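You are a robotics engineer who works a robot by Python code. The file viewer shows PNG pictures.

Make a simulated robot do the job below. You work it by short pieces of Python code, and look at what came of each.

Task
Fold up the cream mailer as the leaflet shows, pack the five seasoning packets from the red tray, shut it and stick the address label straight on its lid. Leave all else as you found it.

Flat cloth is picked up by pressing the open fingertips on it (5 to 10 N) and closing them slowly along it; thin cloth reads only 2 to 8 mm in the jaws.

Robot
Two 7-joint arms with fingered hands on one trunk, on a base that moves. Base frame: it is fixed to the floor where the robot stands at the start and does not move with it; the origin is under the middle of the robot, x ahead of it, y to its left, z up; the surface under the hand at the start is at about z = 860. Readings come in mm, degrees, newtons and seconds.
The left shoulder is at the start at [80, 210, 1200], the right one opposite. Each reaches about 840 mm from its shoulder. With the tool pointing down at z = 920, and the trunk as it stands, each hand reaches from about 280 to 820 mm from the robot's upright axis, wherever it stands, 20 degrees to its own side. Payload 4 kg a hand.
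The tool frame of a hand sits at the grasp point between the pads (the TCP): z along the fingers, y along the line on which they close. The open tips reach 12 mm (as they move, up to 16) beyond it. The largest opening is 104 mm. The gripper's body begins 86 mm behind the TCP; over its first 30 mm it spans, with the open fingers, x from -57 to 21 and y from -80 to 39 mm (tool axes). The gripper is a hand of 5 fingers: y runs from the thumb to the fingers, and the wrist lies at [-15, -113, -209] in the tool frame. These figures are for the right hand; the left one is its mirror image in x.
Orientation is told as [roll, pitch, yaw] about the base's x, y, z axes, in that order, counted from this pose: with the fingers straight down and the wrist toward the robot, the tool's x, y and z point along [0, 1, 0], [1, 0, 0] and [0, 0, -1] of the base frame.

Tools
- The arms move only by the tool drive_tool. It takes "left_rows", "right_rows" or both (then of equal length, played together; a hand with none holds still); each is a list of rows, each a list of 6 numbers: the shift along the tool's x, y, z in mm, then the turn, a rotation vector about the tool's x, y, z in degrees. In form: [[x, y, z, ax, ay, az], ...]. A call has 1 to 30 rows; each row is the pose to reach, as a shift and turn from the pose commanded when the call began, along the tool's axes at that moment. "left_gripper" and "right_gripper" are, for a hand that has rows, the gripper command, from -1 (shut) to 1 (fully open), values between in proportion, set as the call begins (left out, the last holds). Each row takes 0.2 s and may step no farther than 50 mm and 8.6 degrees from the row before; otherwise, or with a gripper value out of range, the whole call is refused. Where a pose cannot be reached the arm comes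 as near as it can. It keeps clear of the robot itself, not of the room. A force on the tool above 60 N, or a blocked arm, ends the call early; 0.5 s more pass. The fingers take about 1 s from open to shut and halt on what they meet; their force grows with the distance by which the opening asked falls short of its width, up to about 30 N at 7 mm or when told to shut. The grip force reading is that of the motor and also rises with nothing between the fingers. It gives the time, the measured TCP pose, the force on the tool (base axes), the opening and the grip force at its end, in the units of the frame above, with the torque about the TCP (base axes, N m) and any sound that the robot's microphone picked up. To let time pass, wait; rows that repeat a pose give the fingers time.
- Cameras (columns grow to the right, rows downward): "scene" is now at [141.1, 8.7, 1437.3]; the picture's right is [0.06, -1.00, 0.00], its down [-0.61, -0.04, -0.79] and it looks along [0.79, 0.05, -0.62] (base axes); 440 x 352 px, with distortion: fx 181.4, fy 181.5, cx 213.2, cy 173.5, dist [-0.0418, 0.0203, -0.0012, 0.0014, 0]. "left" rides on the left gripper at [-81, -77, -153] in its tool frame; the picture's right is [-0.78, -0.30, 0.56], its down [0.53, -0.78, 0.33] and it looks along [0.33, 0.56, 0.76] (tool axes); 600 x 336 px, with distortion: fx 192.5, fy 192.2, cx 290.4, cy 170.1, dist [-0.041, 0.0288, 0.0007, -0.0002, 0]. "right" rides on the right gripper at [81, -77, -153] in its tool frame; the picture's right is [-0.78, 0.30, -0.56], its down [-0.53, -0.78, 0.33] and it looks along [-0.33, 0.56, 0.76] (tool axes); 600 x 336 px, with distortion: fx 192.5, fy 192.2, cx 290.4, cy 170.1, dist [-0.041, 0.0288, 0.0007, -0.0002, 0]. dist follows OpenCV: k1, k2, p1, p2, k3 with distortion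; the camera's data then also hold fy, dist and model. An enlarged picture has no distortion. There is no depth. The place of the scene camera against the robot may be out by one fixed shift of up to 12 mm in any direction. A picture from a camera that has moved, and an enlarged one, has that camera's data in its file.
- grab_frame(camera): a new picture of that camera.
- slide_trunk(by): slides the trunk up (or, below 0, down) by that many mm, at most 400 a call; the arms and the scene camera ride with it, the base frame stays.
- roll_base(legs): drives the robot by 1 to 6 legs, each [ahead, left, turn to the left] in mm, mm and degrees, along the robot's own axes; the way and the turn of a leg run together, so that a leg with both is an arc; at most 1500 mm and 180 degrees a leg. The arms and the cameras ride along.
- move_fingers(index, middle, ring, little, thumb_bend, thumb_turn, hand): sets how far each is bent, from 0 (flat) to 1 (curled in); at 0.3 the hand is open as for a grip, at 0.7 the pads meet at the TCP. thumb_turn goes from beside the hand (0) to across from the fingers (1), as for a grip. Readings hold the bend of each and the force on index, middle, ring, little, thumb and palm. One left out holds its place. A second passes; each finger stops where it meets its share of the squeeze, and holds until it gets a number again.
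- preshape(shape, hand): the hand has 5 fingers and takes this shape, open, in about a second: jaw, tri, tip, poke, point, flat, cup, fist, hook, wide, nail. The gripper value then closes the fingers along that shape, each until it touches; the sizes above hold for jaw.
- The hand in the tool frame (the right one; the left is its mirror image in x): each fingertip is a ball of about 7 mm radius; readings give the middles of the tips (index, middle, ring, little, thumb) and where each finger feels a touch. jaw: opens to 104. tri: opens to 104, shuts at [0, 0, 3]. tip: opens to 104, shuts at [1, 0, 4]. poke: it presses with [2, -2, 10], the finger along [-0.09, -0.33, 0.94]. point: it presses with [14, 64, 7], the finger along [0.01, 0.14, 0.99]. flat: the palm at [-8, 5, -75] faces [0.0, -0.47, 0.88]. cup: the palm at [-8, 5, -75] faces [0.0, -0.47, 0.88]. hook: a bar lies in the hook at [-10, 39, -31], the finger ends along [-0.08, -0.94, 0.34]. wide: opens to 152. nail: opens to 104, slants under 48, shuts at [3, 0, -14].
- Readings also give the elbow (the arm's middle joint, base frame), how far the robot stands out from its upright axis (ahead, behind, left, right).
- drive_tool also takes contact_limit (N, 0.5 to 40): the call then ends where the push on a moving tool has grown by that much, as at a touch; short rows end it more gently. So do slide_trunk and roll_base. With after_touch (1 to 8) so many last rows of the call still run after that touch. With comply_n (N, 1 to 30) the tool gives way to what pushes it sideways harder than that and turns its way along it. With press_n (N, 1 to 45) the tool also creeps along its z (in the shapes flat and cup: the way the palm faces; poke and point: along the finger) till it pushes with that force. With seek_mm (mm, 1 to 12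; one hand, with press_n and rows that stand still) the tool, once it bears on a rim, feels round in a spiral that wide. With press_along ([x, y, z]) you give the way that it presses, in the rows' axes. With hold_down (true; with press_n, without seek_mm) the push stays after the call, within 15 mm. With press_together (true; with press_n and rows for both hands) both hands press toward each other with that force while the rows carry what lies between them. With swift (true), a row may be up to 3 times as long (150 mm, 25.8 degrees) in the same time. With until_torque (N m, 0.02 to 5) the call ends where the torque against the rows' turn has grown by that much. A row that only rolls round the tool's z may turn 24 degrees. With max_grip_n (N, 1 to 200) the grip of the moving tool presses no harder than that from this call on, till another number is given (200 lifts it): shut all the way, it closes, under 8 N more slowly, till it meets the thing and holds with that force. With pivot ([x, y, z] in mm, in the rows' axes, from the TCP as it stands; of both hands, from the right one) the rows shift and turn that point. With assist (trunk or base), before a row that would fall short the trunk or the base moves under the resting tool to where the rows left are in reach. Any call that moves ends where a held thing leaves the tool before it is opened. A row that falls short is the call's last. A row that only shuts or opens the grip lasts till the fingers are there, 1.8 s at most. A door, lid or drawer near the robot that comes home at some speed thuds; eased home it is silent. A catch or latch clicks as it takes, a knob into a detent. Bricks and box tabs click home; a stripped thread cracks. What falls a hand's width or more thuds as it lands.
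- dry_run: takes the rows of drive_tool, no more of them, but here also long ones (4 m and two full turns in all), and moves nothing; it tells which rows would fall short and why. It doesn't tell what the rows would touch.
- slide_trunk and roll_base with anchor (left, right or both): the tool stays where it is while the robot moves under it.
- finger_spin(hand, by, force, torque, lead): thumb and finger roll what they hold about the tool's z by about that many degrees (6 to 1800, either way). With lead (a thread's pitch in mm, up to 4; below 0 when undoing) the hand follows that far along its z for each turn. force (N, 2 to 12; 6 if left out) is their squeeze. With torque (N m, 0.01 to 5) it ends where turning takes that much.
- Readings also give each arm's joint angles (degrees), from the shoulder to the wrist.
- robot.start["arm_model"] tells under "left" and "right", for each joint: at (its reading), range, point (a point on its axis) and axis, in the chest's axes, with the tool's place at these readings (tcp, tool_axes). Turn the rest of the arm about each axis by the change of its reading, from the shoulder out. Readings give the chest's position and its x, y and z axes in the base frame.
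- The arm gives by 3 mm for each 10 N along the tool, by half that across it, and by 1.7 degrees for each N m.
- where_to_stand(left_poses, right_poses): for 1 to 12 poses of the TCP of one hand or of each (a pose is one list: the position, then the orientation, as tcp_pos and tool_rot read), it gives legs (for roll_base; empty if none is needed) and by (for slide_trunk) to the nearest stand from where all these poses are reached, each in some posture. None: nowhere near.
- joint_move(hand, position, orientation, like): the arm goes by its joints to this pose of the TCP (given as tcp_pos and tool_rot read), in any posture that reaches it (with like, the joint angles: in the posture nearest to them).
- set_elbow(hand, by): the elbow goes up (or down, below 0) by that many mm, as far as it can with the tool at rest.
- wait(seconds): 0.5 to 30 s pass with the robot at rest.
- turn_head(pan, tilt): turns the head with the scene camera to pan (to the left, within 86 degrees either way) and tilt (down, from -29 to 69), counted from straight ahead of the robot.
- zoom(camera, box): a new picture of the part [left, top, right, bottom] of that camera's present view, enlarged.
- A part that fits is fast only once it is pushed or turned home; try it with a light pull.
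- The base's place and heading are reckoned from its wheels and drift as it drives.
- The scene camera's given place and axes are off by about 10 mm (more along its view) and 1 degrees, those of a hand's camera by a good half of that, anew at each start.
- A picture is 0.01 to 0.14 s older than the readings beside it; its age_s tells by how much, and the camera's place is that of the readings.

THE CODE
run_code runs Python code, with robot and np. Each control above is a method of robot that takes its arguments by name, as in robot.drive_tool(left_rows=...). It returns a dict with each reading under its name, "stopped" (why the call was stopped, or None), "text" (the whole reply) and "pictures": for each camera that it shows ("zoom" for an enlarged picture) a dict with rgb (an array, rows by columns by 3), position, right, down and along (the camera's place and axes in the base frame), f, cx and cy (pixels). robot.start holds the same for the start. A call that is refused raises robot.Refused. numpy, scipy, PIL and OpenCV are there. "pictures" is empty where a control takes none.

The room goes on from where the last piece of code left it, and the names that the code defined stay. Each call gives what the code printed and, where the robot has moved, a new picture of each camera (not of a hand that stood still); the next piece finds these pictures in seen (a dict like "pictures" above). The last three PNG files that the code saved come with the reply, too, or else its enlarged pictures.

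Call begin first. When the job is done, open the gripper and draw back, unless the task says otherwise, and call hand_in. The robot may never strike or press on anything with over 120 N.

Request:
begin()

```text
The code runs in /workdir/runs/start0.
time_s: 0.0
left_tcp_pos: [391.5, 372.1, 1049.1]
left_tool_rot: [-0.1, 0.1, 0.0]
left_wrist_force: [0.3, -0.3, 0.1]
left_torque: [-0.01, 0.01, 0.03]
left_width: 103.6
left_gripper_force: 0.0
left_shape: jaw
left_bend: [0.3, 0.3, 0.3, 0.3, 0.3, 0.97]
left_finger forces: [0.0, 0.1, 0.0, 0.1, 0.0, 0.0]
left_fingertips: [[-5.7, 57.8, 2.7], [10.6, 59.2, 4.3], [28.1, 60.5, -0.5], [43.2, 56.4, -18.5], [-0.5, -58.2, 2.1]]
left_joint angles: [68.9, 49.0, -30.7, 119.1, 52.6, -115.4, 2.7]
left_elbow: [145.3, 413.6, 989.6]
right_tcp_pos: [591.4, -48.9, 1061.7]
right_tool_rot: [0.0, 0.1, 0.1]
right_wrist_force: [-0.2, 0.1, 0.4]
right_torque: [-0.02, 0.01, -0.01]
right_width: 103.7
right_gripper_force: 0.2
right_shape: jaw
right_bend: [0.3, 0.3, 0.3, 0.3, 0.3, 0.97]
right_finger forces: [0.0, 0.0, 0.0, 0.0, 0.1, 0.0]
right_fingertips: [[5.8, 58.2, 3.9], [-10.6, 59.1, 3.7], [-28.0, 58.8, 0.9], [-42.5, 57.2, -19.1], [-0.1, -58.6, 1.6]]
right_joint angles: [-25.4, 59.0, 8.0, 82.0, -18.8, -103.8, 8.4]
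right_elbow: [301.3, -101.6, 1029.5]
trunk travel left (down, up): [-575.0, 265.0]
robot x, y, heading: [-2.2, -1.6, 0.0]
stands out: [667.0, 270.0, 488.0, 294.0]
chest position: [3.0, 1.5, 1199.1]
chest axes: [[1.0, 0.0, -0.0025], [0.0, 1.0, -0.0013], [0.0025, 0.0013, 1.0]]
head pan, tilt: [3.7, 37.9]
at 0 s; pictures: scene, right, left
```

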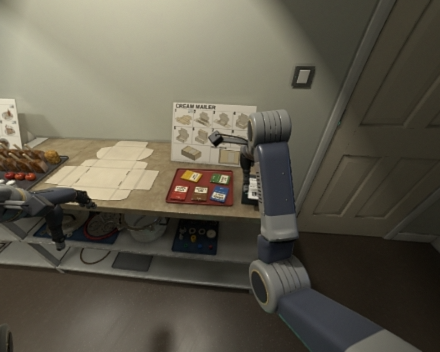

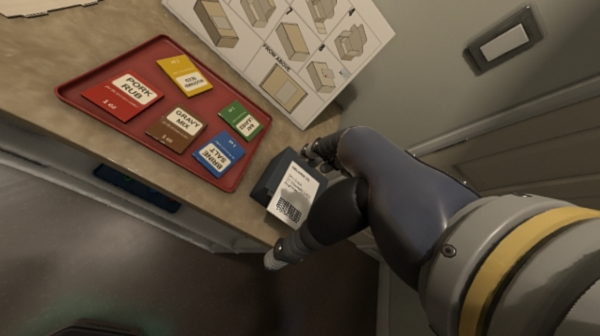

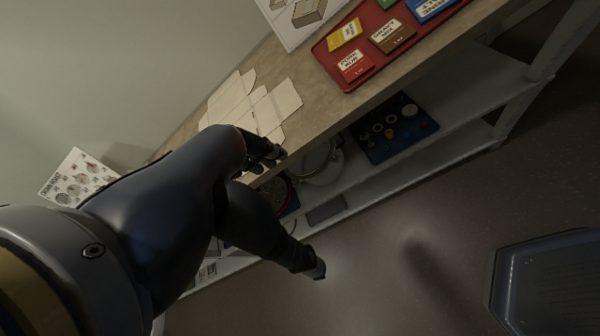

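```python
from PIL import Image
import json
def save(p,name,scale=1):
    im=Image.fromarray(p['rgb'] if isinstance(p,dict) else p)
    if scale!=1: im=im.resize((int(im.width*scale),int(im.height*scale)),Image.LANCZOS)
    im.save(name)
r=robot.zoom(camera='scene',box=[165,95,265,175]); save(r['pictures']['zoom'],'a.png')
print(r['pictures']['zoom']['rgb'].shape, r['text'])
r=robot.zoom(camera='scene',box=[30,125,180,225]); save(r['pictures']['zoom'],'b.png')
r=robot.zoom(camera='right',box=[160,0,400,135]); save(r['pictures']['zoom'],'c.png')
print(robot.start.keys())
print(robot.start['arm_model'])
```

```text
(351, 440, 3) 4.35 times; it has an f, cx and cy of its own
dict_keys(['stopped', 'text', 'time_s', 'left_tcp_pos', 'left_tool_rot', 'left_wrist_force', 'left_torque', 'left_width', 'left_gripper_force', 'left_shape', 'left_bend', 'left_finger forces', 'left_fingertips', 'left_joint angles', 'left_elbow', 'right_tcp_pos', 'right_tool_rot', 'right_wrist_force', 'right_torque', 'right_width', 'right_gripper_force', 'right_shape', 'right_bend', 'right_finger forces', 'right_fingertips', 'right_joint angles', 'right_elbow', 'trunk travel left (down, up)', 'robot x, y, heading', 'stands out', 'chest position', 'chest axes', 'head pan, tilt', 'pictures', 'arm_model'])
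{'left': {'at': [68.94, 48.96, -30.73, 119.1, 52.64, -115.37, 2.7], 'range': [[-107.0, 107.0], [-66.0, 124.0], [-147.0, 147.0], [2.0, 147.0], [-164.0, 164.0], [-115.0, 115.0], [-172.0, 172.0]], 'point': [[76.8, 208.4, 70.6], [77.0, 208.5, 0.6], [101.5, 271.9, -58.4], [145.2, 413.0, -209.0], [178.0, 393.2, -118.7], [271.8, 384.3, 62.2], [314.2, 384.4, 6.5]], 'axis': [[-0.0025, -0.0013, 1.0], [0.9332, -0.3593, 0.0019], [-0.2726, -0.7047, 0.6551], [0.6826, -0.6215, -0.3845], [-0.4599, 0.0436, -0.8869], [-0.0373, -0.9989, -0.0298], [-0.6047, -0.0012, 0.7965]], 'slides': [False, False, False, False, False, False, False], 'tcp': [386.1, 369.6, -146.6], 'tool_axes': [[-0.0001, 1.0, 0.0013], [1.0, 0.0001, 0.0036], [0.0036, 0.0013, -1.0]]}, 'right': {'at': [-25.37, 59.02, 8.02, 82.02, -18.78, -103.78, 8.41], 'range': [[-107.0, 107.0], [-66.0, 124.0], [-147.0, 147.0], [2.0, 147.0], [-164.0, 164.0], [-115.0, 115.0], [-172.0, 172.0]], 'point': [[76.8, -211.6, 70.0], [77.0, -211.5, 0.0], [146.8, -178.4, -46.1], [299.4, -103.0, -170.7], [345.1, -96.4, -84.2], [471.8, -67.5, 73.1], [514.1, -67.5, 17.4]], 'axis': [[0.0025, 0.0013, -1.0], [0.4285, -0.9035, -0.0001], [0.7759, 0.368, -0.5124], [0.3597, -0.9253, -0.1199], [0.6209, 0.1415, 0.771], [0.1164, -0.9893, 0.0878], [0.605, 0.0005, -0.7962]], 'slides': [False, False, False, False, False, False, False], 'tcp': [586.1, -52.4, -135.6], 'tool_axes': [[0.0001, 1.0, 0.0007], [1.0, -0.0001, 0.004], [0.004, 0.0007, -1.0]]}}
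at 0 s; pictures: a.png, b.png, c.png
```

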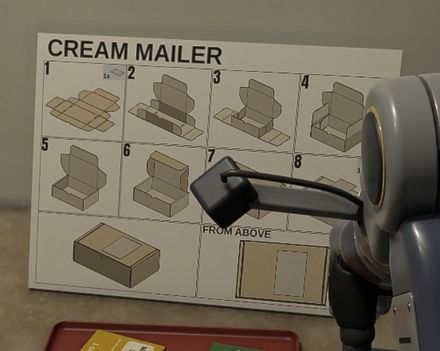

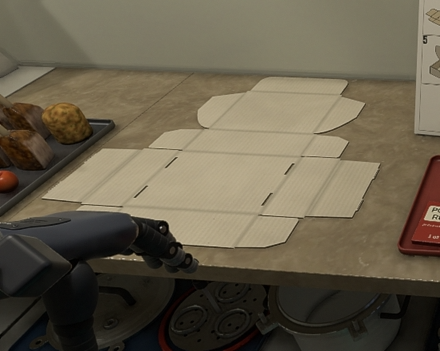

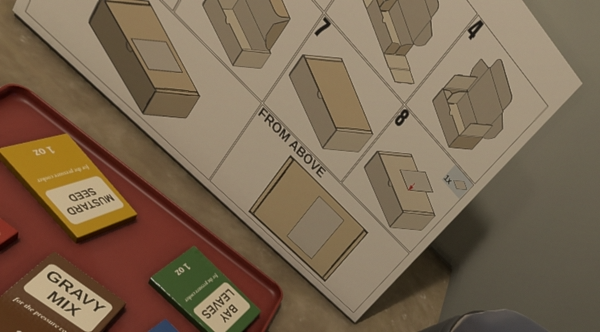

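```python
import cv2, time
from scipy.spatial.transform import Rotation as Ro, Slerp
np.set_printoptions(precision=1,suppress=True,linewidth=150)
R0=np.array([[0,1,0],[1,0,0],[0,0,-1.]]).T
def RM(rpy): return Ro.from_euler('xyz',rpy,degrees=True).as_matrix()@R0
def RPY(R): return Ro.from_matrix(R@R0.T).as_euler('xyz',degrees=True)
S=dict(robot.start)
def upd(r):
    for k,v in r.items():
        if k not in('pictures',): S[k]=v
    return r
def pose(h): return np.array(S[h+'_tcp_pos'],float),RM(S[h+'_tool_rot'])
def brief(r=None,hs=('left','right')):
    print('t',S['time_s'],'stopped',S.get('stopped'))
    for h in hs:
        print(' ',h,S[h+'_tcp_pos'],S[h+'_tool_rot'],'F',S[h+'_wrist_force'],'w',S[h+'_width'],'ff',S[h+'_finger forces'],'J',S[h+'_joint angles'])
def mkrows(h,wps,step=40,astep=7,nmin=1):
    p0,Rr=pose(h); rows=[]; pc,Rc=p0,Rr
    for p,R in wps:
        p=np.array(p,float)
        if R is None: R=Rc
        elif np.shape(R)==(3,): R=RM(R)
        rv=Ro.from_matrix(R@Rc.T).as_rotvec()
        n=max(nmin,int(np.ceil(max(np.linalg.norm(p-pc)/step,np.degrees(np.linalg.norm(rv))/astep))))
        for i in range(1,n+1):
            pi=pc+(p-pc)*i/n; Ri=Ro.from_rotvec(rv*i/n).as_matrix()@Rc
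            rows.append(list(Rr.T@(pi-p0))+list(np.degrees(Ro.from_matrix(Rr.T@Ri).as_rotvec())))
        pc,Rc=p,R
    return [[float(x) for x in r] for r in rows]
def go(h,p,R=None,g=None,step=40,astep=7,**kw):
    rows=mkrows(h,[(p,R)],step,astep)
    a={h+'_rows':rows}
    if g is not None: a[h+'_gripper']=g
    return upd(robot.drive_tool(**a,**kw))
r=go('right',[450,-330,1080],[0,0,0]); print(r['text'])
r=robot.zoom(camera='scene',box=[165,95,265,175]); save(r['pictures']['zoom'],'a.png',2)
```

```text
time_s: 2.7
left_tcp_pos: [391.7, 371.8, 1049.3]
left_tool_rot: [-0.1, 0.1, 0.0]
left_wrist_force: [-0.2, 0.0, -0.8]
left_torque: [-0.02, -0.02, 0.03]
left_width: 103.6
left_gripper_force: 0.0
left_shape: jaw
left_bend: [0.3, 0.3, 0.3, 0.3, 0.3, 0.97]
left_finger forces: [0.0, 0.0, 0.0, 0.1, 0.1, 0.1]
left_fingertips: [[-5.7, 57.8, 2.7], [10.6, 59.2, 4.3], [28.1, 60.5, -0.5], [43.2, 56.4, -18.5], [-0.5, -58.2, 2.1]]
left_joint angles: [68.7, 49.5, -30.5, 118.8, 53.0, -115.6, 3.0]
left_elbow: [149.2, 418.2, 989.0]
right_tcp_pos: [447.8, -334.7, 1082.4]
right_tool_rot: [-0.1, -0.2, 0.0]
right_wrist_force: [0.3, -0.2, 0.1]
right_torque: [0.0, 0.0, 0.01]
right_width: 103.4
right_gripper_force: 0.0
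right_shape: jaw
right_bend: [0.3, 0.3, 0.3, 0.3, 0.3, 0.97]
right_finger forces: [0.0, 0.1, 0.1, 0.1, 0.1, 0.1]
right_fingertips: [[5.8, 58.2, 3.9], [-10.6, 59.1, 3.7], [-28.0, 58.8, 0.9], [-42.5, 57.2, -19.1], [-0.1, -58.6, 1.6]]
right_joint angles: [-19.1, 78.2, 58.5, 112.0, -47.9, -115.8, -68.0]
right_elbow: [352.1, -97.0, 1126.6]
right joints allow a turn about the tool's z of: [180.0, -70.0]
trunk travel left (down, up): [-575.0, 265.0]
robot x, y, heading: [-2.2, -1.6, 0.0]
stands out: [524.0, 270.0, 489.0, 396.0]
chest position: [2.3, 0.1, 1197.3]
chest axes: [[1.0, 0.0, -0.0023], [0.0, 1.0, -0.0007], [0.0023, 0.0007, 1.0]]
head pan, tilt: [3.7, 37.9]
at 3 s; pictures: scene, right, a.png
```

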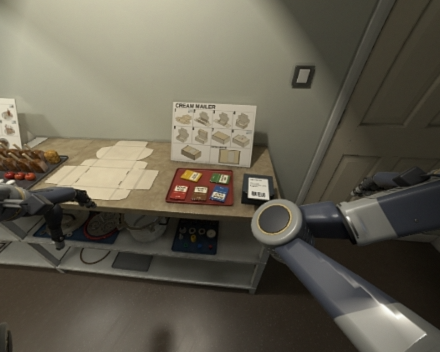

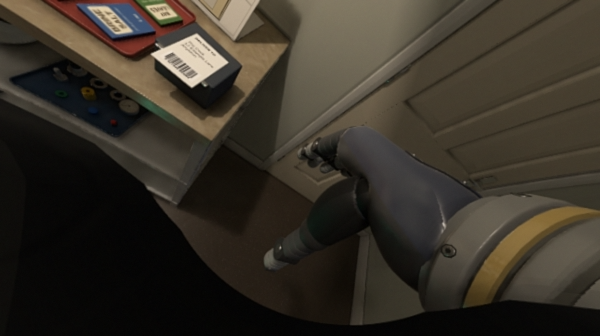

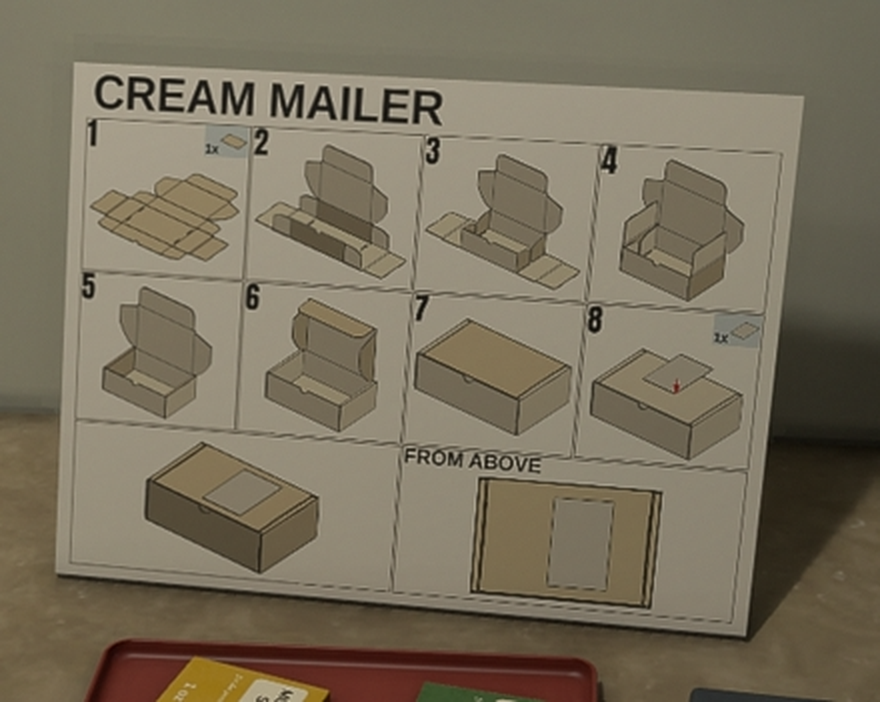

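```python
def ray(p,u,v):
    f=p['f']; fy=p.get('fy',f)
    K=np.array([[f,0,p['cx']],[0,fy,p['cy']],[0,0,1.]])
    d=p.get('dist')
    if d is not None and np.any(d):
        x,y=cv2.undistortPoints(np.array([[[u,v]]],float),K,np.array(d,float))[0,0]
    else: x,y=(u-p['cx'])/f,(v-p['cy'])/fy
    return np.array(p['position'],float), np.array(p['right'])*x+np.array(p['down'])*y+np.array(p['along'])
def onz(p,u,v,z):
    o,d=ray(p,u,v); return o+d*(z-o[2])/d[2]
def proj(p,P):
    P=np.atleast_2d(np.array(P,float))-np.array(p['position'])
    c=np.stack([P@np.array(p['right']),P@np.array(p['down']),P@np.array(p['along'])],1)
    f=p['f']; fy=p.get('fy',f)
    x=c[:,0]/c[:,2]; y=c[:,1]/c[:,2]
    d=p.get('dist')
    if d is not None and np.any(d):
        k1,k2,p1,p2,k3=d; r2=x*x+y*y; k=1+k1*r2+k2*r2**2+k3*r2**3
        x,y=x*k+2*p1*x*y+p2*(r2+2*x*x), y*k+p1*(r2+2*y*y)+2*p2*x*y
    return np.stack([f*x+p['cx'],fy*y+p['cy']],1)
def zoom(cam,box,name=None,sc=2):
    p=robot.zoom(camera=cam,box=[float(b) for b in box])['pictures']['zoom']
    if name: save(p,name,sc)
    return p
sc=seen['scene']; print({k:v for k,v in sc.items() if k!='rgb'})
for n,uv in dict(edgeL=(90,210),edgeR=(268,221),backL=(100,140),backR=(268,147),blankF=(127,199),blankB=(147,142),bl=(44,183),br=(158,171),tray=(166,202)).items(): print(n,onz(sc,*uv,860))
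zoom('scene',[170,106,215,142],'a.png');zoom('scene',[210,108,256,144],'b.png');zoom('scene',[170,128,256,170],'c.png')
```

```text
{'position': array([ 140.8,    7.9, 1435.2]), 'right': array([ 0.1, -1. ,  0. ]), 'down': array([-0.6, -0. , -0.8]), 'along': array([ 0.8,  0. , -0.6]), 'f': 181.4, 'cx': 213.2, 'cy': 173.5, 'fy': 181.5, 'dist': array([-0.,  0., -0.,  0.,  0.]), 'model': 'radial', 'age_s': 0.025}
edgeL [595.5 549.6 860. ]
edgeR [ 590.1 -176.3  860. ]
backL [1195.5  854.3  860. ]
backR [1169.2 -275.5  860. ]
blankF [668.  421.6 860. ]
blankB [1185.6  516.8  860. ]
bl [743.4 882.  860. ]
br [876.9 345.6 860. ]
tray [662.8 244.4 860. ]
at 3 s; pictures: a.png, b.png, c.png
```

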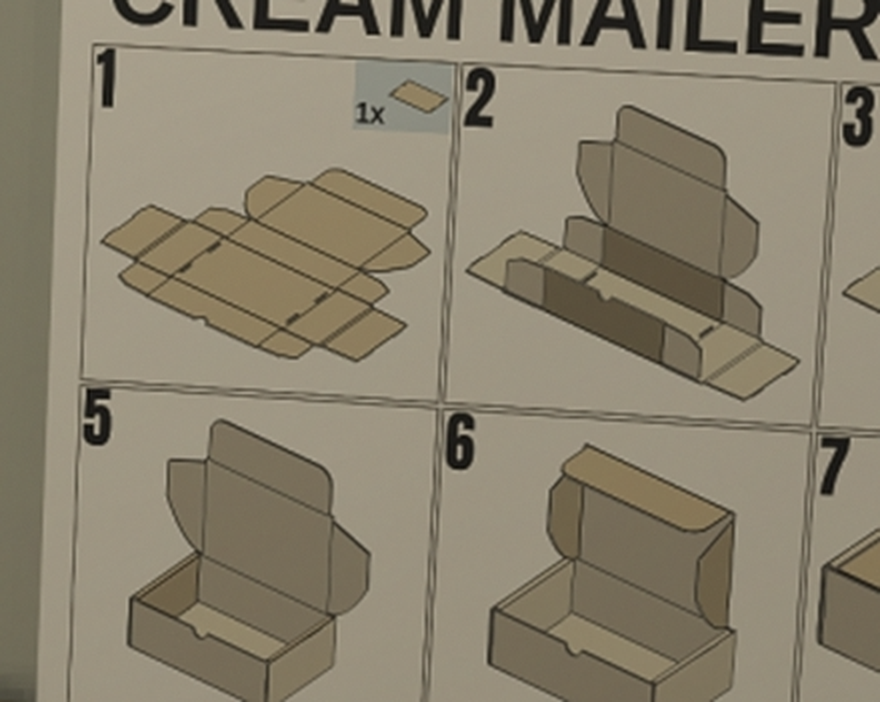

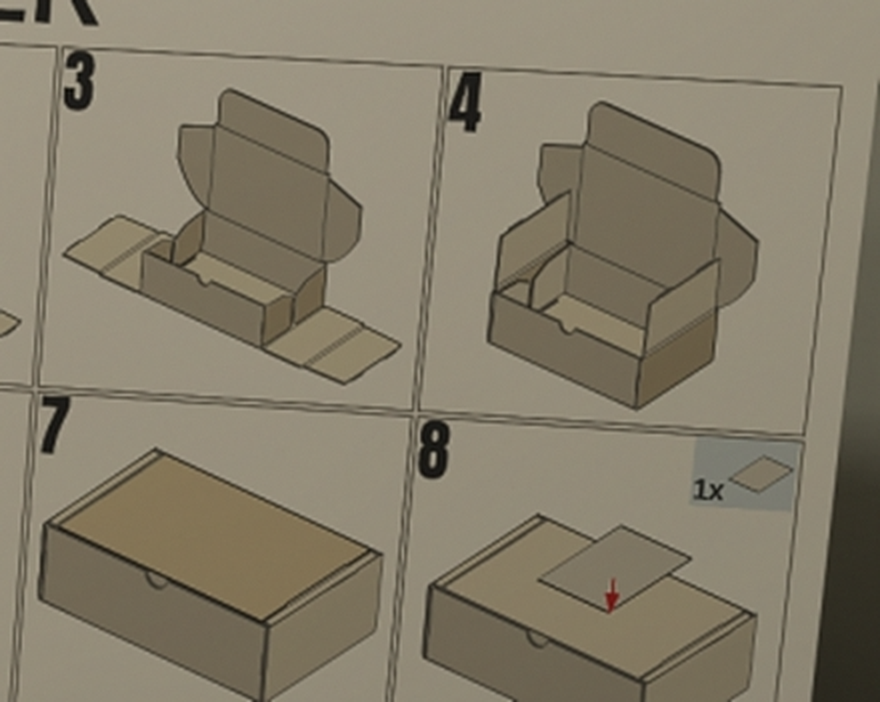

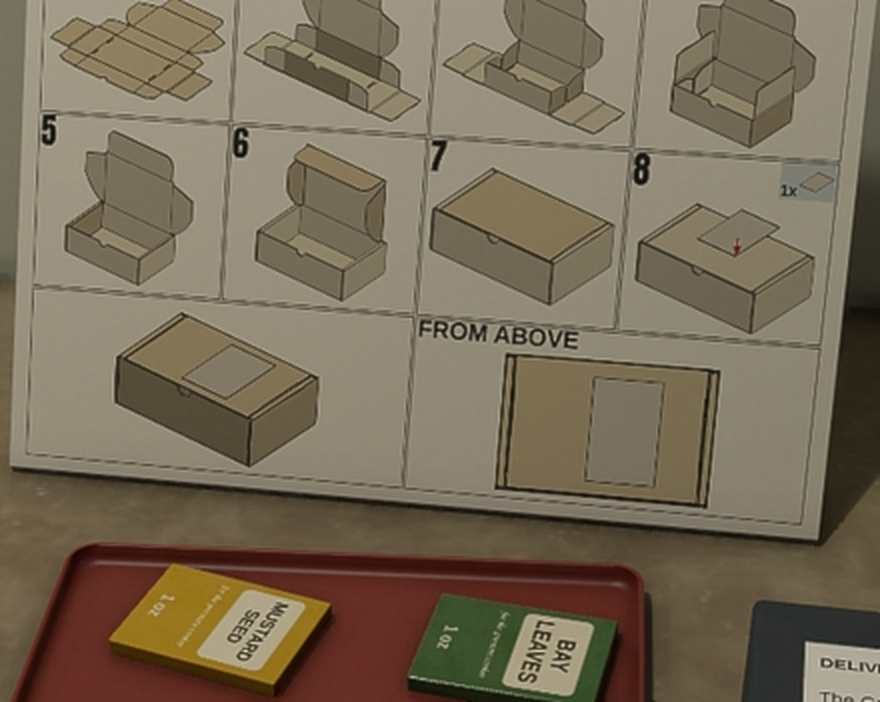

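```python
r=upd(robot.roll_base(legs=[[0,580,0]])); brief(); print(S['robot x, y, heading'])
r=upd(robot.turn_head(pan=0,tilt=45))
save(r['pictures']['scene'],'a.png',2.5)
```

```text
t 6.3 stopped None
  left [389.2, 954.8, 1052.5] [0.0, 0.0, 0.4] F [0.7, 0.0, 0.6] w 103.6 ff [0.0, 0.0, 0.0, 0.0, 0.0, 0.1] J [68.7, 49.5, -30.5, 118.9, 53.0, -115.6, 3.0]
  right [450.8, 251.0, 1081.6] [0.0, -0.3, 0.3] F [0.9, 0.0, 0.5] w 103.4 ff [0.0, 0.0, 0.1, 0.0, 0.0, 0.0] J [-19.0, 78.3, 58.5, 112.0, -47.9, -115.8, -68.0]
[-1.8, 584.1, 0.4]
Traceback (most recent call last):
  File "code4", line 4, in <module>
    save(r['pictures']['scene'],'a.png',2.5)
         ~~~~~~~~~~~~~^^^^^^^^^
KeyError: 'scene'
at 7 s; pictures: scene, right, left
```

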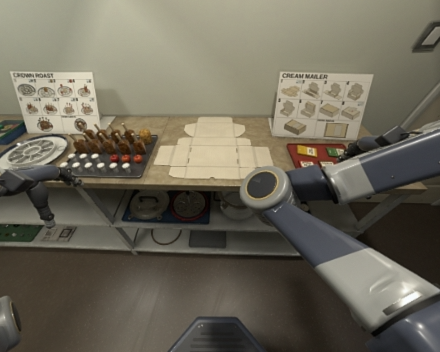

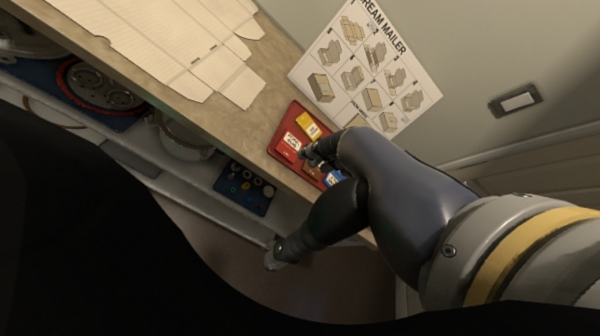

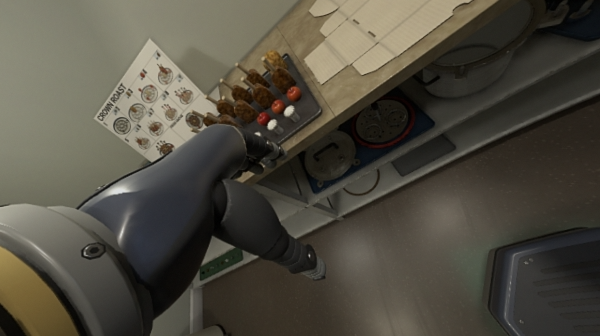

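```python
r=upd(robot.slide_trunk(by=120)); brief()
r=upd(robot.joint_move(hand='right',position=[420,584-370,1130],orientation=[0,0,0],like=[-68.7,49.5,30.5,118.9,-53,-110,-3])); brief(); print(S['right_elbow'],S['stands out'])
p=zoom('scene',[145,120,285,220],'a.png',2.5)
```

```text
t 9.4 stopped None
  left [390.4, 957.1, 1170.5] [-0.1, 0.1, 0.4] F [-0.5, 0.0, -0.6] w 103.6 ff [0.0, 0.0, 0.1, 0.0, 0.0, 0.0] J [68.6, 49.6, -30.4, 118.9, 53.0, -115.7, 3.2]
  right [450.6, 250.8, 1201.1] [-0.1, -0.2, 0.3] F [0.5, -0.5, 0.4] w 103.4 ff [0.0, 0.0, 0.0, 0.0, 0.0, 0.0] J [-18.9, 78.3, 58.4, 112.0, -47.9, -115.9, -68.1]
t 10.5 stopped None
  left [390.3, 957.0, 1171.0] [-0.1, 0.1, 0.4] F [0.5, -0.6, 0.5] w 103.6 ff [0.1, 0.1, 0.1, 0.1, 0.0, 0.1] J [68.7, 49.4, -30.5, 118.9, 52.9, -115.6, 3.0]
  right [419.8, 213.0, 1129.4] [0.1, -0.2, -0.2] F [-0.7, 0.8, 0.2] w 103.4 ff [0.0, 0.0, 0.0, 0.1, 0.1, 0.1] J [-17.3, 78.8, 77.8, 116.1, -46.2, -106.5, -85.1]
[356.0, 480.8, 1255.9] [493.0, 270.0, 489.0, 435.0]
at 11 s; pictures: scene, right, left, a.png
```

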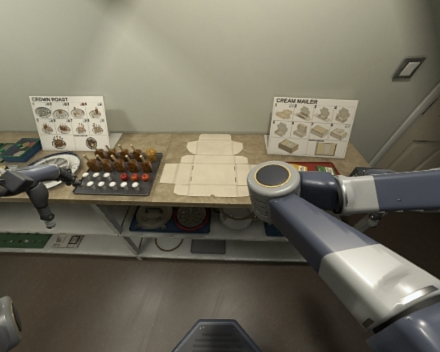

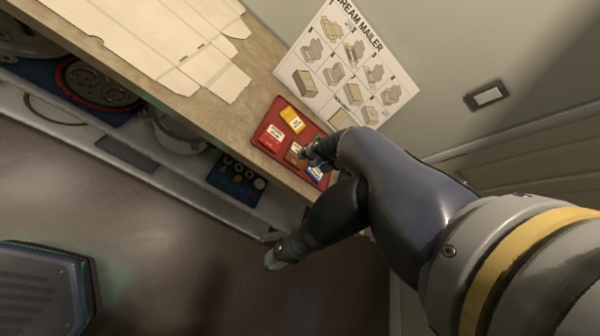

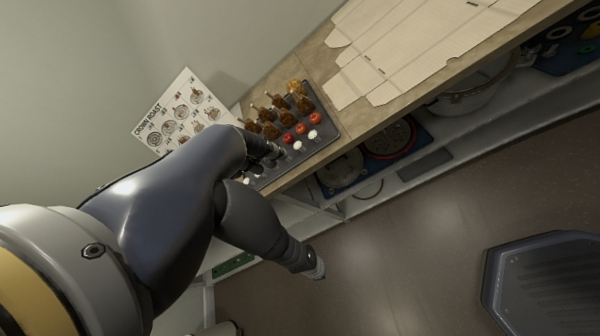

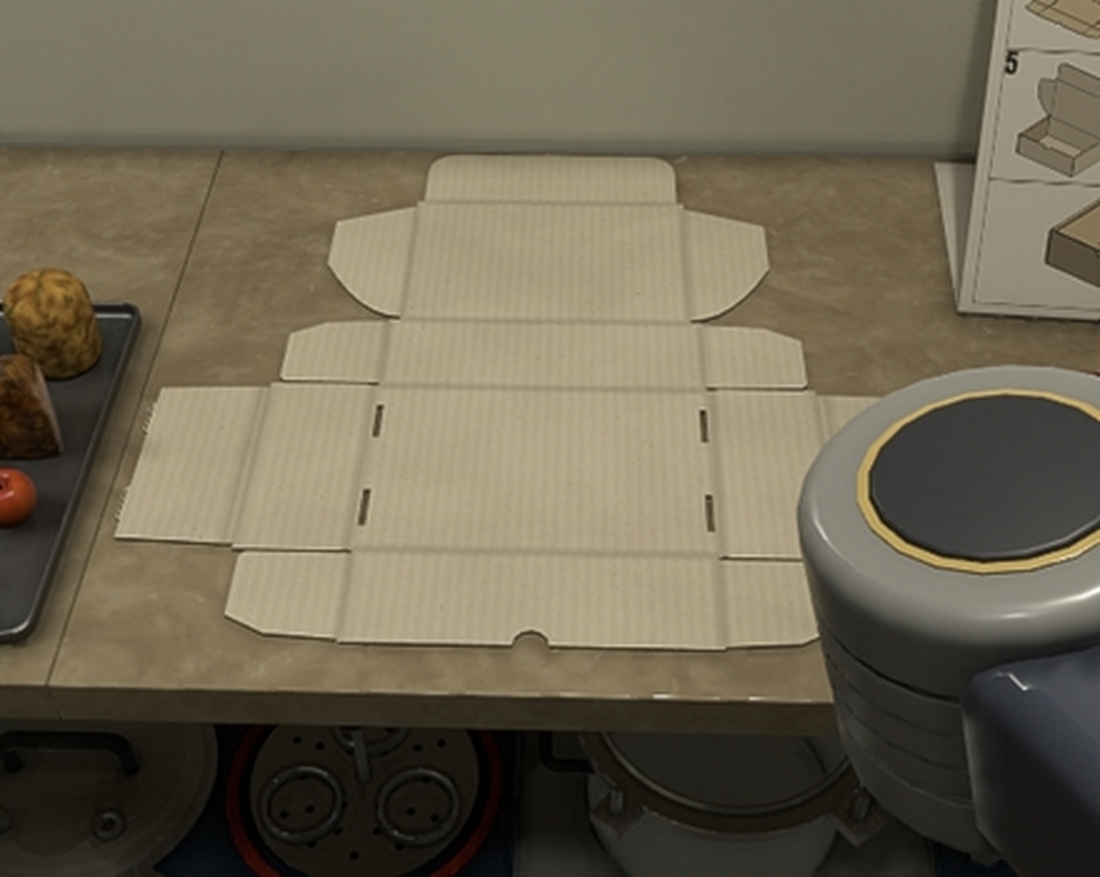

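```python
AM=robot.start['arm_model']
def fk_chest(h,q):
    m=AM[h]; R=np.eye(3); t=np.zeros(3); pts=[]; axs=[]
    for i in range(7):
        a=np.array(m['axis'][i]); a=a/np.linalg.norm(a); c=np.array(m['point'][i])
        pts.append(R@c+t); axs.append(R@a)
        Ri=Ro.from_rotvec(a*np.radians(q[i]-m['at'][i])).as_matrix()
        t=R@(c-Ri@c)+t; R=R@Ri
    return R@np.array(m['tcp'])+t, R@np.array(m['tool_axes']).T, np.array(pts), np.array(axs)
def chest(): return np.array(S['chest position']),np.array(S['chest axes']).T
def fk(h,q,ch=None):
    c,C=ch or chest(); p,R,pts,ax=fk_chest(h,q); return C@p+c,C@R,pts@C.T+c
for h in('left','right'):
    p_,R_,pts=fk(h,S[h+'_joint angles']); print(p_,RPY(R_),S[h+'_tcp_pos']); print(pts)
from scipy.optimize import least_squares
def ik(h,p,R,q0,ch=None,w=0.02,margin=3):
    rg=np.array(AM[h]['range']); lo,hi=rg[:,0]+margin,rg[:,1]-margin
    if np.shape(R)==(3,): R=RM(R)
    q0=np.clip(np.array(q0,float),lo+.01,hi-.01)
    def f(q):
        pp,RR,_=fk(h,q,ch); return np.r_[pp-p,3*np.degrees(Ro.from_matrix(RR@R.T).as_rotvec()),w*(q-q0)]
    s=least_squares(f,q0,bounds=(lo,hi),max_nfev=60); e=f(s.x)
    return s.x,np.linalg.norm(e[:3]),np.linalg.norm(e[3:6])/3
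print(ik('right',np.array([420,214,1130]),[0,0,0],[-68.7,49.5,30.5,118.9,-53,-110,-3]))
print(ik('right',np.array([420,214,1130]),[0,0,0],[68.7,49.5,-30.5,118.9,53,-110,3]))
k=2.5
P={}
for n,uv in dict(baseFL=(350,549),baseFR=(719,558),baseBL=(379,383),baseBR=(705,388),frontL=(338,642),frontR=(726,649),backL=(390,320),backR=(694,322),lidL=(418,201),lidR=(681,205),tuckL=(440,157),tuckR=(660,158),sideL1=(234,547),sideL2=(116,537),sideL1b=(271,383),sideL2b=(162,388),earFL=(224,614),earFL2=(238,552),earBL=(282,378),wingL=(328,260),wingL2=(336,221),slot1a=(380,405),slot1b=(376,436),slot2a=(367,490),slot2b=(362,524),edge1=(50,686),edge2=(820,700),back=(500,150),tray=(138,310),tray2=(25,635)).items():
    P[n]=onz(p,uv[0]/k,uv[1]/k,862); print(n,P[n])
```

```text
[ 388.   955.7 1172.2] [-0.  -0.   0.3] [390.3, 957.0, 1171.0]
[[  79.7  793.  1388.3]
 [  79.7  793.  1318.3]
 [ 104.1  856.9 1259.7]
 [ 147.8  999.  1110. ]
 [ 180.6  979.1 1200.3]
 [ 274.2  970.1 1381.3]
 [ 316.4  970.4 1325.5]]
[ 417.5  212.  1130. ] [ 0.3 -0.3 -0.2] [419.8, 213.0, 1129.4]
[[  82.1  373.  1388. ]
 [  82.1  373.  1317.9]
 [ 166.2  399.8 1300.5]
 [ 355.8  480.5 1255.6]
 [ 325.6  391.5 1283.3]
 [ 303.1  196.4 1338.6]
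 [ 345.4  196.5 1282.9]]
(array([ -15.5,   70.2,   71.3,  115.8,  -38.6, -112. ,  -77.7]), np.float64(0.016396301445849196), np.float64(0.009989845290649814))
(array([  69.1,   43.3,  -37.4,  115.8,   45.4, -106.9,   -0.6]), np.float64(0.001536754038420867), np.float64(0.0005188541427616585))
baseFL [735.  707.9 862. ]
baseFR [728.9 471.9 862. ]
baseBL [894.4 702.8 862. ]
baseBR [890.6 468.2 862. ]
frontL [660.2 707.7 862. ]
frontR [656.5 473.8 862. ]
backL [965.8 700.5 862. ]
backR [965.  470.7 862. ]
lidL [1121.8  689.5  862. ]
lidR [1117.6  470.5  862. ]
tuckL [1188.1  674.8  862. ]
tuckR [1187.9  484.   862. ]
sideL1 [736.2 782.5 862. ]
sideL2 [744.3 860.1 862. ]
sideL1b [893.9 780.6 862. ]
sideL2b [888.  858.1 862. ]
earFL [681.3 780.  862. ]
earFL2 [732.  779.3 862. ]
earBL [899.3 773.4 862. ]
wingL [1040.2  755.7  862. ]
wingL2 [1092.9  754.9  862. ]
slot1a [871.1 700.1 862. ]
slot1b [839.4 700.2 862. ]
slot2a [787.5 701.7 862. ]
slot2b [756.7 702.2 862. ]
edge1 [626.6 873.5 862. ]
edge2 [619.7 422.3 862. ]
back [1199.4  623.   862. ]
tray [976.4 893.5 862. ]
tray2 [664.2 898.  862. ]
at 11 s; pictures: none, as the robot has not moved
```

```python
r=upd(robot.joint_move(hand='right',position=[400,584-370,1170],orientation=[0,0,0],like=[69,45,-35,117,48,-110,0])); brief(); print(S['right_elbow'],S['stands out'])
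r=upd(robot.roll_base(legs=[[230,0,0]])); brief(); print(S['robot x, y, heading'])
r=upd(robot.turn_head(pan=0,tilt=52))
```

```text
t 16.5 stopped None
  left [390.7, 955.7, 1169.5] [-0.1, 0.0, 0.4] F [0.8, 0.2, 0.9] w 103.6 ff [0.0, 0.1, 0.1, 0.0, 0.0, 0.1] J [68.5, 49.7, -30.5, 118.7, 53.0, -115.7, 3.2]
  right [399.4, 212.9, 1169.5] [-0.1, 0.0, 0.3] F [0.2, 0.2, -0.3] w 103.4 ff [0.0, 0.0, 0.0, 0.0, 0.0, 0.1] J [89.0, 67.3, -57.2, 118.0, 70.5, -93.0, 15.1]
[70.7, 103.2, 1189.4] [473.0, 270.0, 489.0, 551.0]
t 19.0 stopped None
  left [622.7, 958.3, 1170.7] [-0.2, 0.2, 0.3] F [-0.6, -0.5, 0.5] w 103.6 ff [0.0, 0.1, 0.0, 0.1, 0.0, 0.1] J [68.6, 49.7, -30.5, 118.7, 53.0, -115.7, 3.2]
  right [635.2, 216.5, 1170.6] [0.0, 0.2, 0.0] F [0.0, -0.8, -0.5] w 103.4 ff [0.0, 0.1, 0.0, 0.1, 0.1, 0.0] J [88.8, 67.3, -57.3, 118.1, 70.1, -93.1, 15.8]
[234.1, 584.7, 0.6]
at 20 s; pictures: scene, right, left
```

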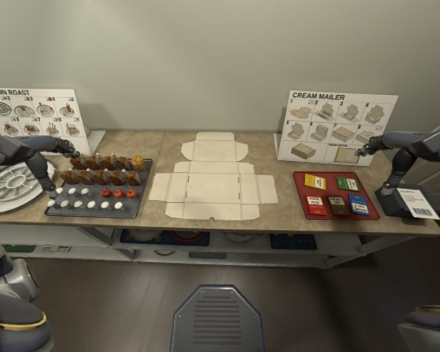

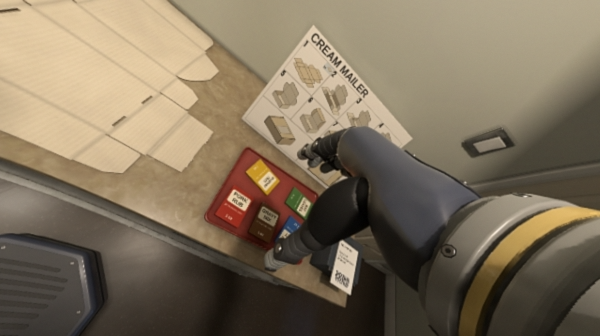

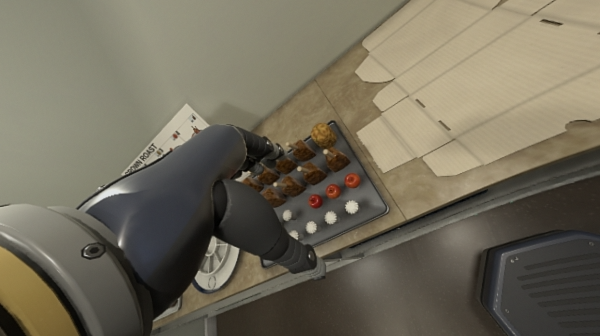

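```python
def ortho(p,x0,x1,y0,y1,z,s=2,grid=50,name=None):
    xs=np.arange(x1,x0,-1/s); ys=np.arange(y1,y0,-1/s)
    X,Y=np.meshgrid(xs,ys,indexing='ij')
    uv=proj(p,np.stack([X.ravel(),Y.ravel(),np.full(X.size,z)],1)).astype(np.float32)
    im=cv2.remap(np.ascontiguousarray(p['rgb']),uv[:,0].reshape(X.shape),uv[:,1].reshape(X.shape),cv2.INTER_CUBIC)
    if grid:
        ov=im.copy()
        for x in range(int(np.ceil(x0/grid))*grid,int(x1),grid):
            i=int((x1-x)*s); cv2.line(ov,(0,i),(im.shape[1],i),(0,255,255),1); cv2.putText(im,str(x),(2,i-2),0,.45,(255,255,0),1);cv2.putText(ov,str(x),(2,i-2),0,.45,(255,255,0),1)
        for y in range(int(np.ceil(y0/grid))*grid,int(y1),grid):
            j=int((y1-y)*s); cv2.line(ov,(j,0),(j,im.shape[0]),(0,255,255),1); cv2.putText(im,str(y),(j+2,12),0,.45,(255,255,0),1);cv2.putText(ov,str(y),(j+2,12),0,.45,(255,255,0),1)
        im=cv2.addWeighted(im,.75,ov,.25,0)
    if name: save(im,name)
    return im
p=zoom('scene',[140,120,290,240]); ortho(p,600,1220,280,920,862,1.7,name='a.png')
p2=zoom('scene',[285,150,440,240],'b.png',2.5)
p3=zoom('scene',[140,160,215,220],'c.png',2.5)
```

```text
at 20 s; pictures: a.png, b.png, c.png
```

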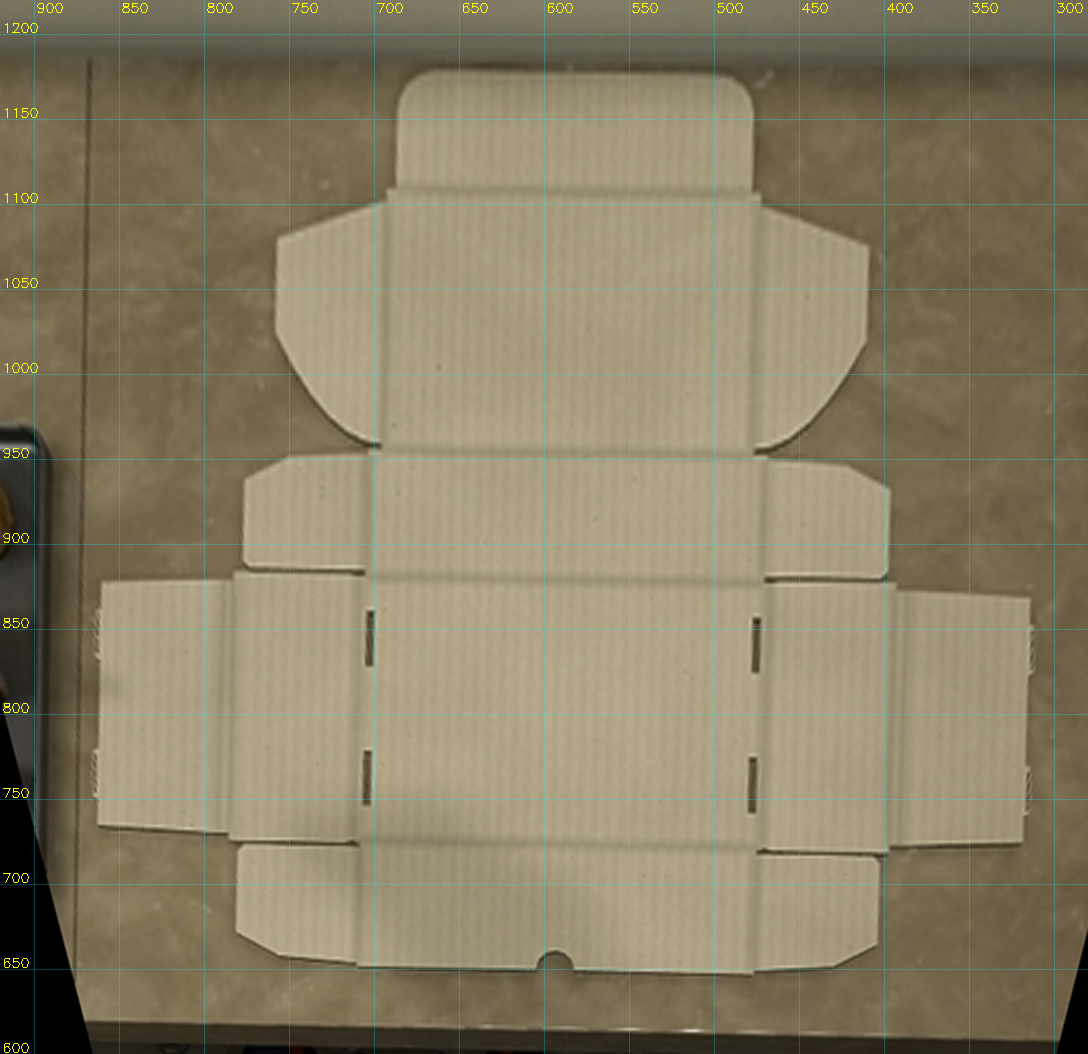

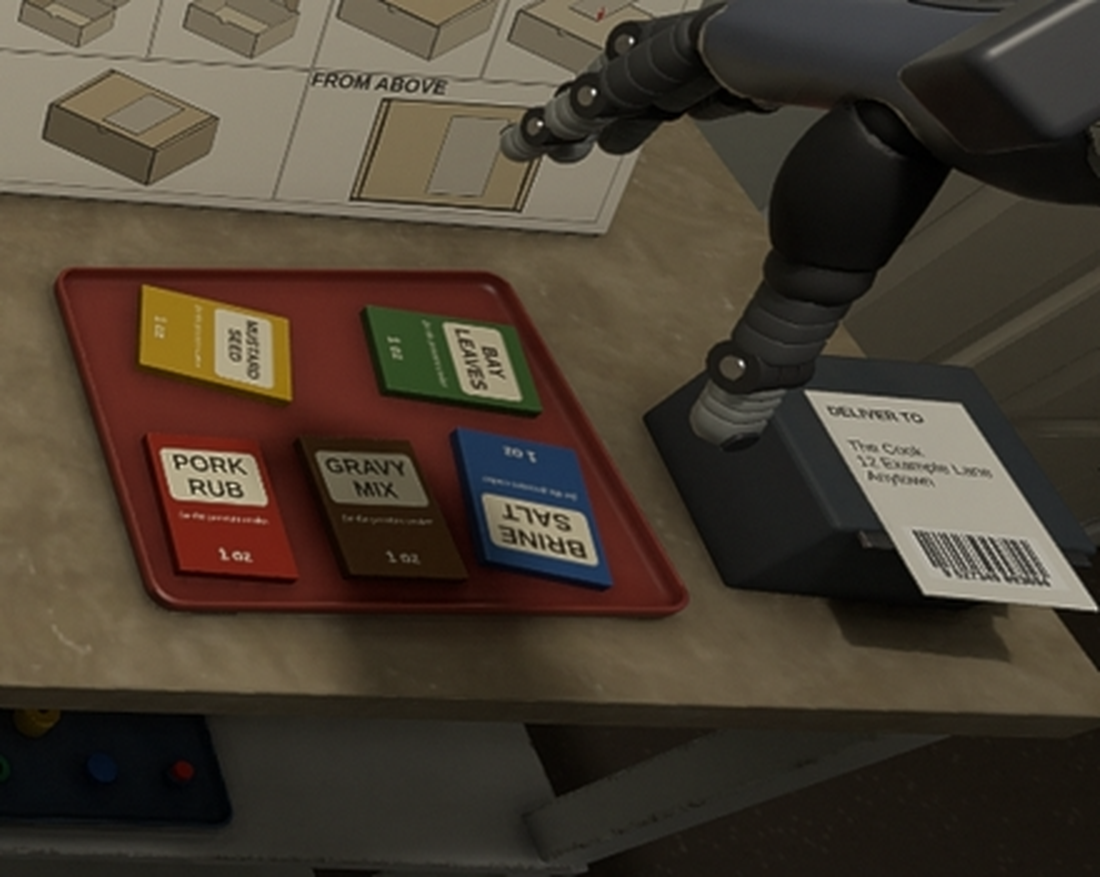

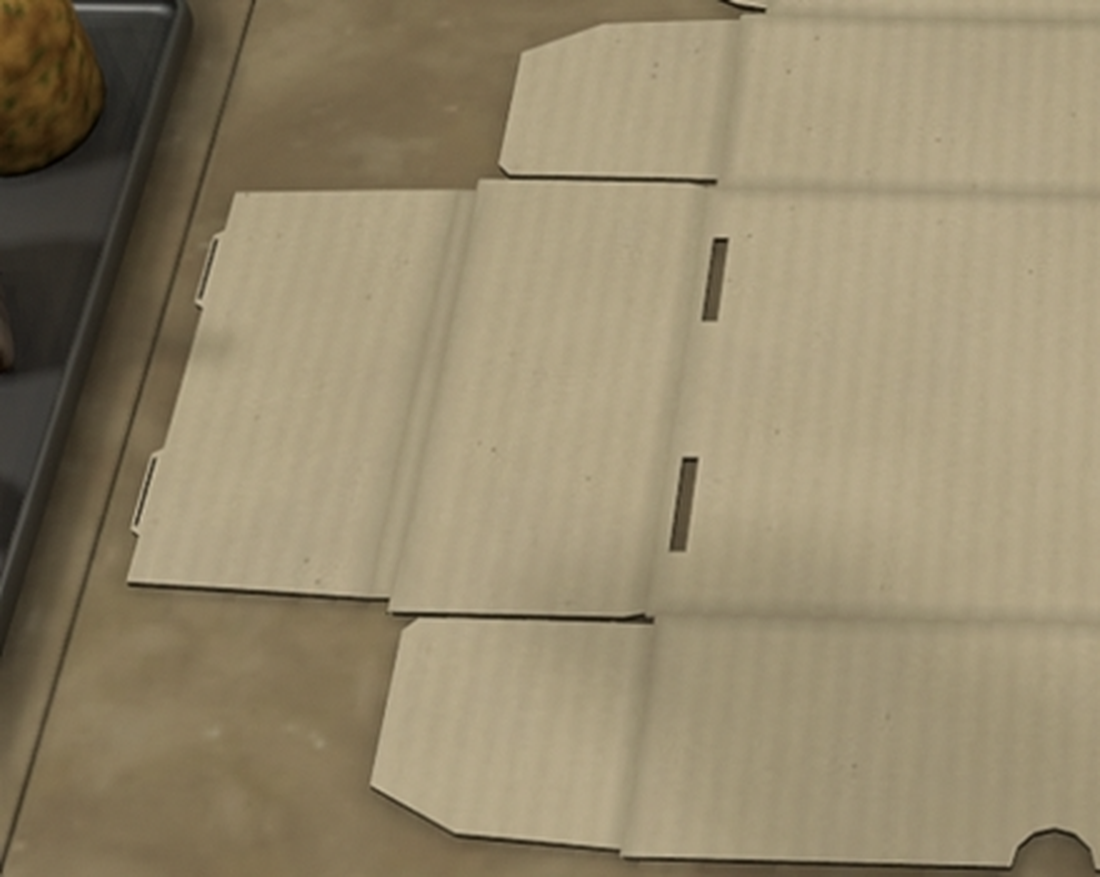

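```python
r=go('right',[680,520,1130],[0,0,60]); brief()
for sh in ['point','poke','flat','hook','tip','nail']:
    r=upd(robot.preshape(shape=sh,hand='right')); print(sh,S['right_bend'],S['right_fingertips'],S['right_width'])
r=upd(robot.drive_tool(right_rows=[[0]*6]*4,right_gripper=-0.2)); print(S['right_bend'],S['right_fingertips'],S['right_width'])
sc=robot.grab_frame(camera='scene')['pictures']['scene']
uv=proj(sc,S['right_tcp_pos'])[0]; print(uv)
zoom('scene',[uv[0]-50,uv[1]-55,uv[0]+50,uv[1]+25],'a.png')
```

```text
t 22.9 stopped None
  left [622.9, 959.0, 1171.3] [-0.2, 0.2, 0.4] F [0.1, -0.7, 0.3] w 103.6 ff [0.1, 0.0, 0.0, 0.1, 0.0, 0.0] J [68.6, 49.6, -30.4, 118.8, 53.1, -115.7, 3.1]
  right [679.4, 518.7, 1129.0] [-0.2, 0.2, 59.8] F [0.2, 0.9, -0.2] w 103.4 ff [0.0, 0.1, 0.0, 0.0, 0.0, 0.0] J [42.6, 69.0, -68.2, 108.1, 75.6, -79.3, -1.4]
point [0.27, 0.97, 0.96, 0.96, 0.98, 0.58] [[14.2, 64.5, -1.1], [-10.3, -9.2, -51.9], [-24.3, -10.8, -56.8], [-36.8, -9.5, -60.4], [18.2, 32.8, -27.1]] 0.1
poke [0.67, 0.91, 0.91, 0.92, 1.0, 0.93] [[0.8, 4.9, 5.6], [-8.2, -3.9, -43.8], [-25.3, -6.9, -48.9], [-37.4, -7.9, -55.2], [11.8, 0.6, -38.7]] 0.1
flat [0.02, 0.03, 0.08, 0.13, 0.34, 0.12] [[11.6, 93.7, -22.0], [-10.4, 103.1, -16.1], [-32.9, 89.1, -16.2], [-55.2, 68.1, -28.0], [42.6, 54.8, -46.8]] 96.1
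hook [0.57, 0.48, 0.55, 0.63, 0.35, 0.14] [[8.1, 35.1, -15.3], [-11.0, 41.2, -8.0], [-29.0, 34.1, -15.1], [-47.9, 25.8, -28.9], [47.3, 50.1, -42.0]] 40.2
tip [0.32, 0.9, 0.93, 0.93, 0.34, 0.95] [[0.5, 55.9, 2.6], [-9.3, -1.8, -43.8], [-24.9, -6.8, -52.9], [-38.2, -7.6, -57.8], [4.9, -55.5, 3.0]] 94.5
nail [0.3, 0.93, 0.95, 0.96, 0.3, 0.97] [[0.1, 58.5, 1.9], [-9.6, -3.6, -47.4], [-24.8, -8.4, -55.0], [-36.4, -8.0, -61.4], [0.4, -60.1, 2.3]] 103.6
[0.64, 0.93, 0.95, 0.96, 0.42, 1.0] [[0.6, 28.2, -14.6], [-9.6, -3.6, -47.4], [-25.6, -7.5, -54.5], [-36.4, -8.0, -61.4], [0.5, -29.7, -15.2]] 42.2
[238.1 171.3]
at 32 s; pictures: scene, right, a.png
```

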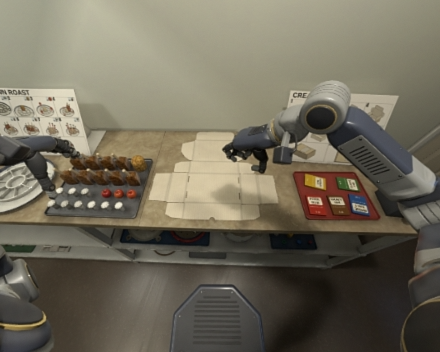

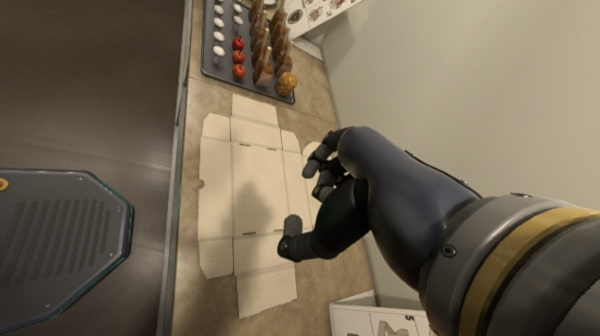

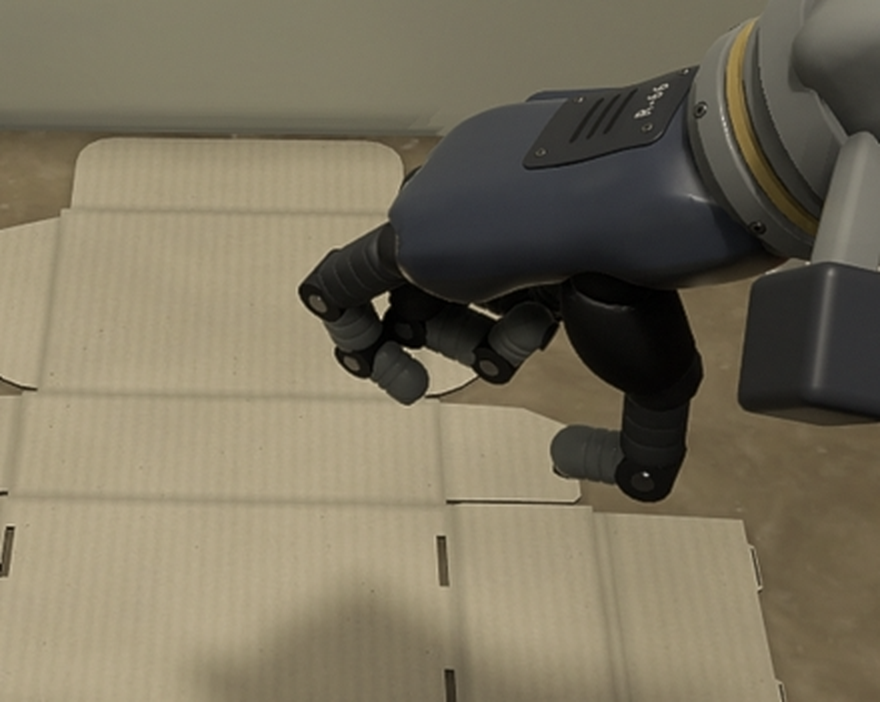

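```python
zoom('right',[255,140,375,275],'a.png',2)
zoom('scene',[218,135,275,185],'b.png',2)
print(r['text'])
```

```text
time_s: 31.8
left_tcp_pos: [622.7, 958.7, 1171.4]
left_tool_rot: [-0.2, 0.1, 0.3]
left_wrist_force: [-0.2, -0.2, -0.9]
left_mean force: [0.12, -0.17, -0.07]
left_torque: [0.0, -0.01, 0.03]
left_width: 103.6
left_gripper_force: 0.0
left_shape: jaw
left_bend: [0.3, 0.3, 0.3, 0.3, 0.3, 0.97]
left_finger forces: [0.1, 0.1, 0.0, 0.0, 0.0, 0.0]
left_fingertips: [[-5.7, 57.8, 2.7], [10.6, 59.2, 4.3], [28.1, 60.5, -0.5], [43.2, 56.4, -18.5], [-0.5, -58.2, 2.1]]
left_joint angles: [68.6, 49.6, -30.4, 118.8, 53.1, -115.7, 3.1]
left_elbow: [382.9, 1002.7, 1109.5]
right_tcp_pos: [679.2, 518.5, 1129.0]
right_tool_rot: [-0.2, 0.2, 59.8]
right_wrist_force: [0.0, 0.2, 0.7]
right_mean force: [0.23, -0.04, 0.01]
right_torque: [-0.01, 0.0, 0.05]
right_width: 42.2
right_gripper_force: 0.1
right_shape: nail
right_bend: [0.64, 0.93, 0.95, 0.96, 0.42, 1.0]
right_finger forces: [0.0, 0.1, 0.1, 0.0, 0.0, 0.1]
right_fingertips: [[0.6, 28.2, -14.6], [-9.6, -3.6, -47.4], [-25.6, -7.5, -54.5], [-36.4, -8.0, -61.4], [0.5, -29.7, -15.2]]
right_joint angles: [42.6, 69.0, -68.2, 108.2, 75.6, -79.3, -1.4]
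right_elbow: [508.7, 176.6, 1203.7]
right joints allow a turn about the tool's z of: [170.0, -170.0]
trunk travel left (down, up): [-692.0, 148.0]
robot x, y, heading: [234.0, 584.7, 0.6]
stands out: [510.0, 270.0, 489.0, 486.0]
chest position: [236.7, 585.5, 1316.8]
chest axes: [[1.0, 0.0077, -0.0022], [-0.0077, 1.0, -0.0005], [0.0022, 0.0005, 1.0]]
head pan, tilt: [0.0, 52.1]
at 32 s; pictures: a.png, b.png
```

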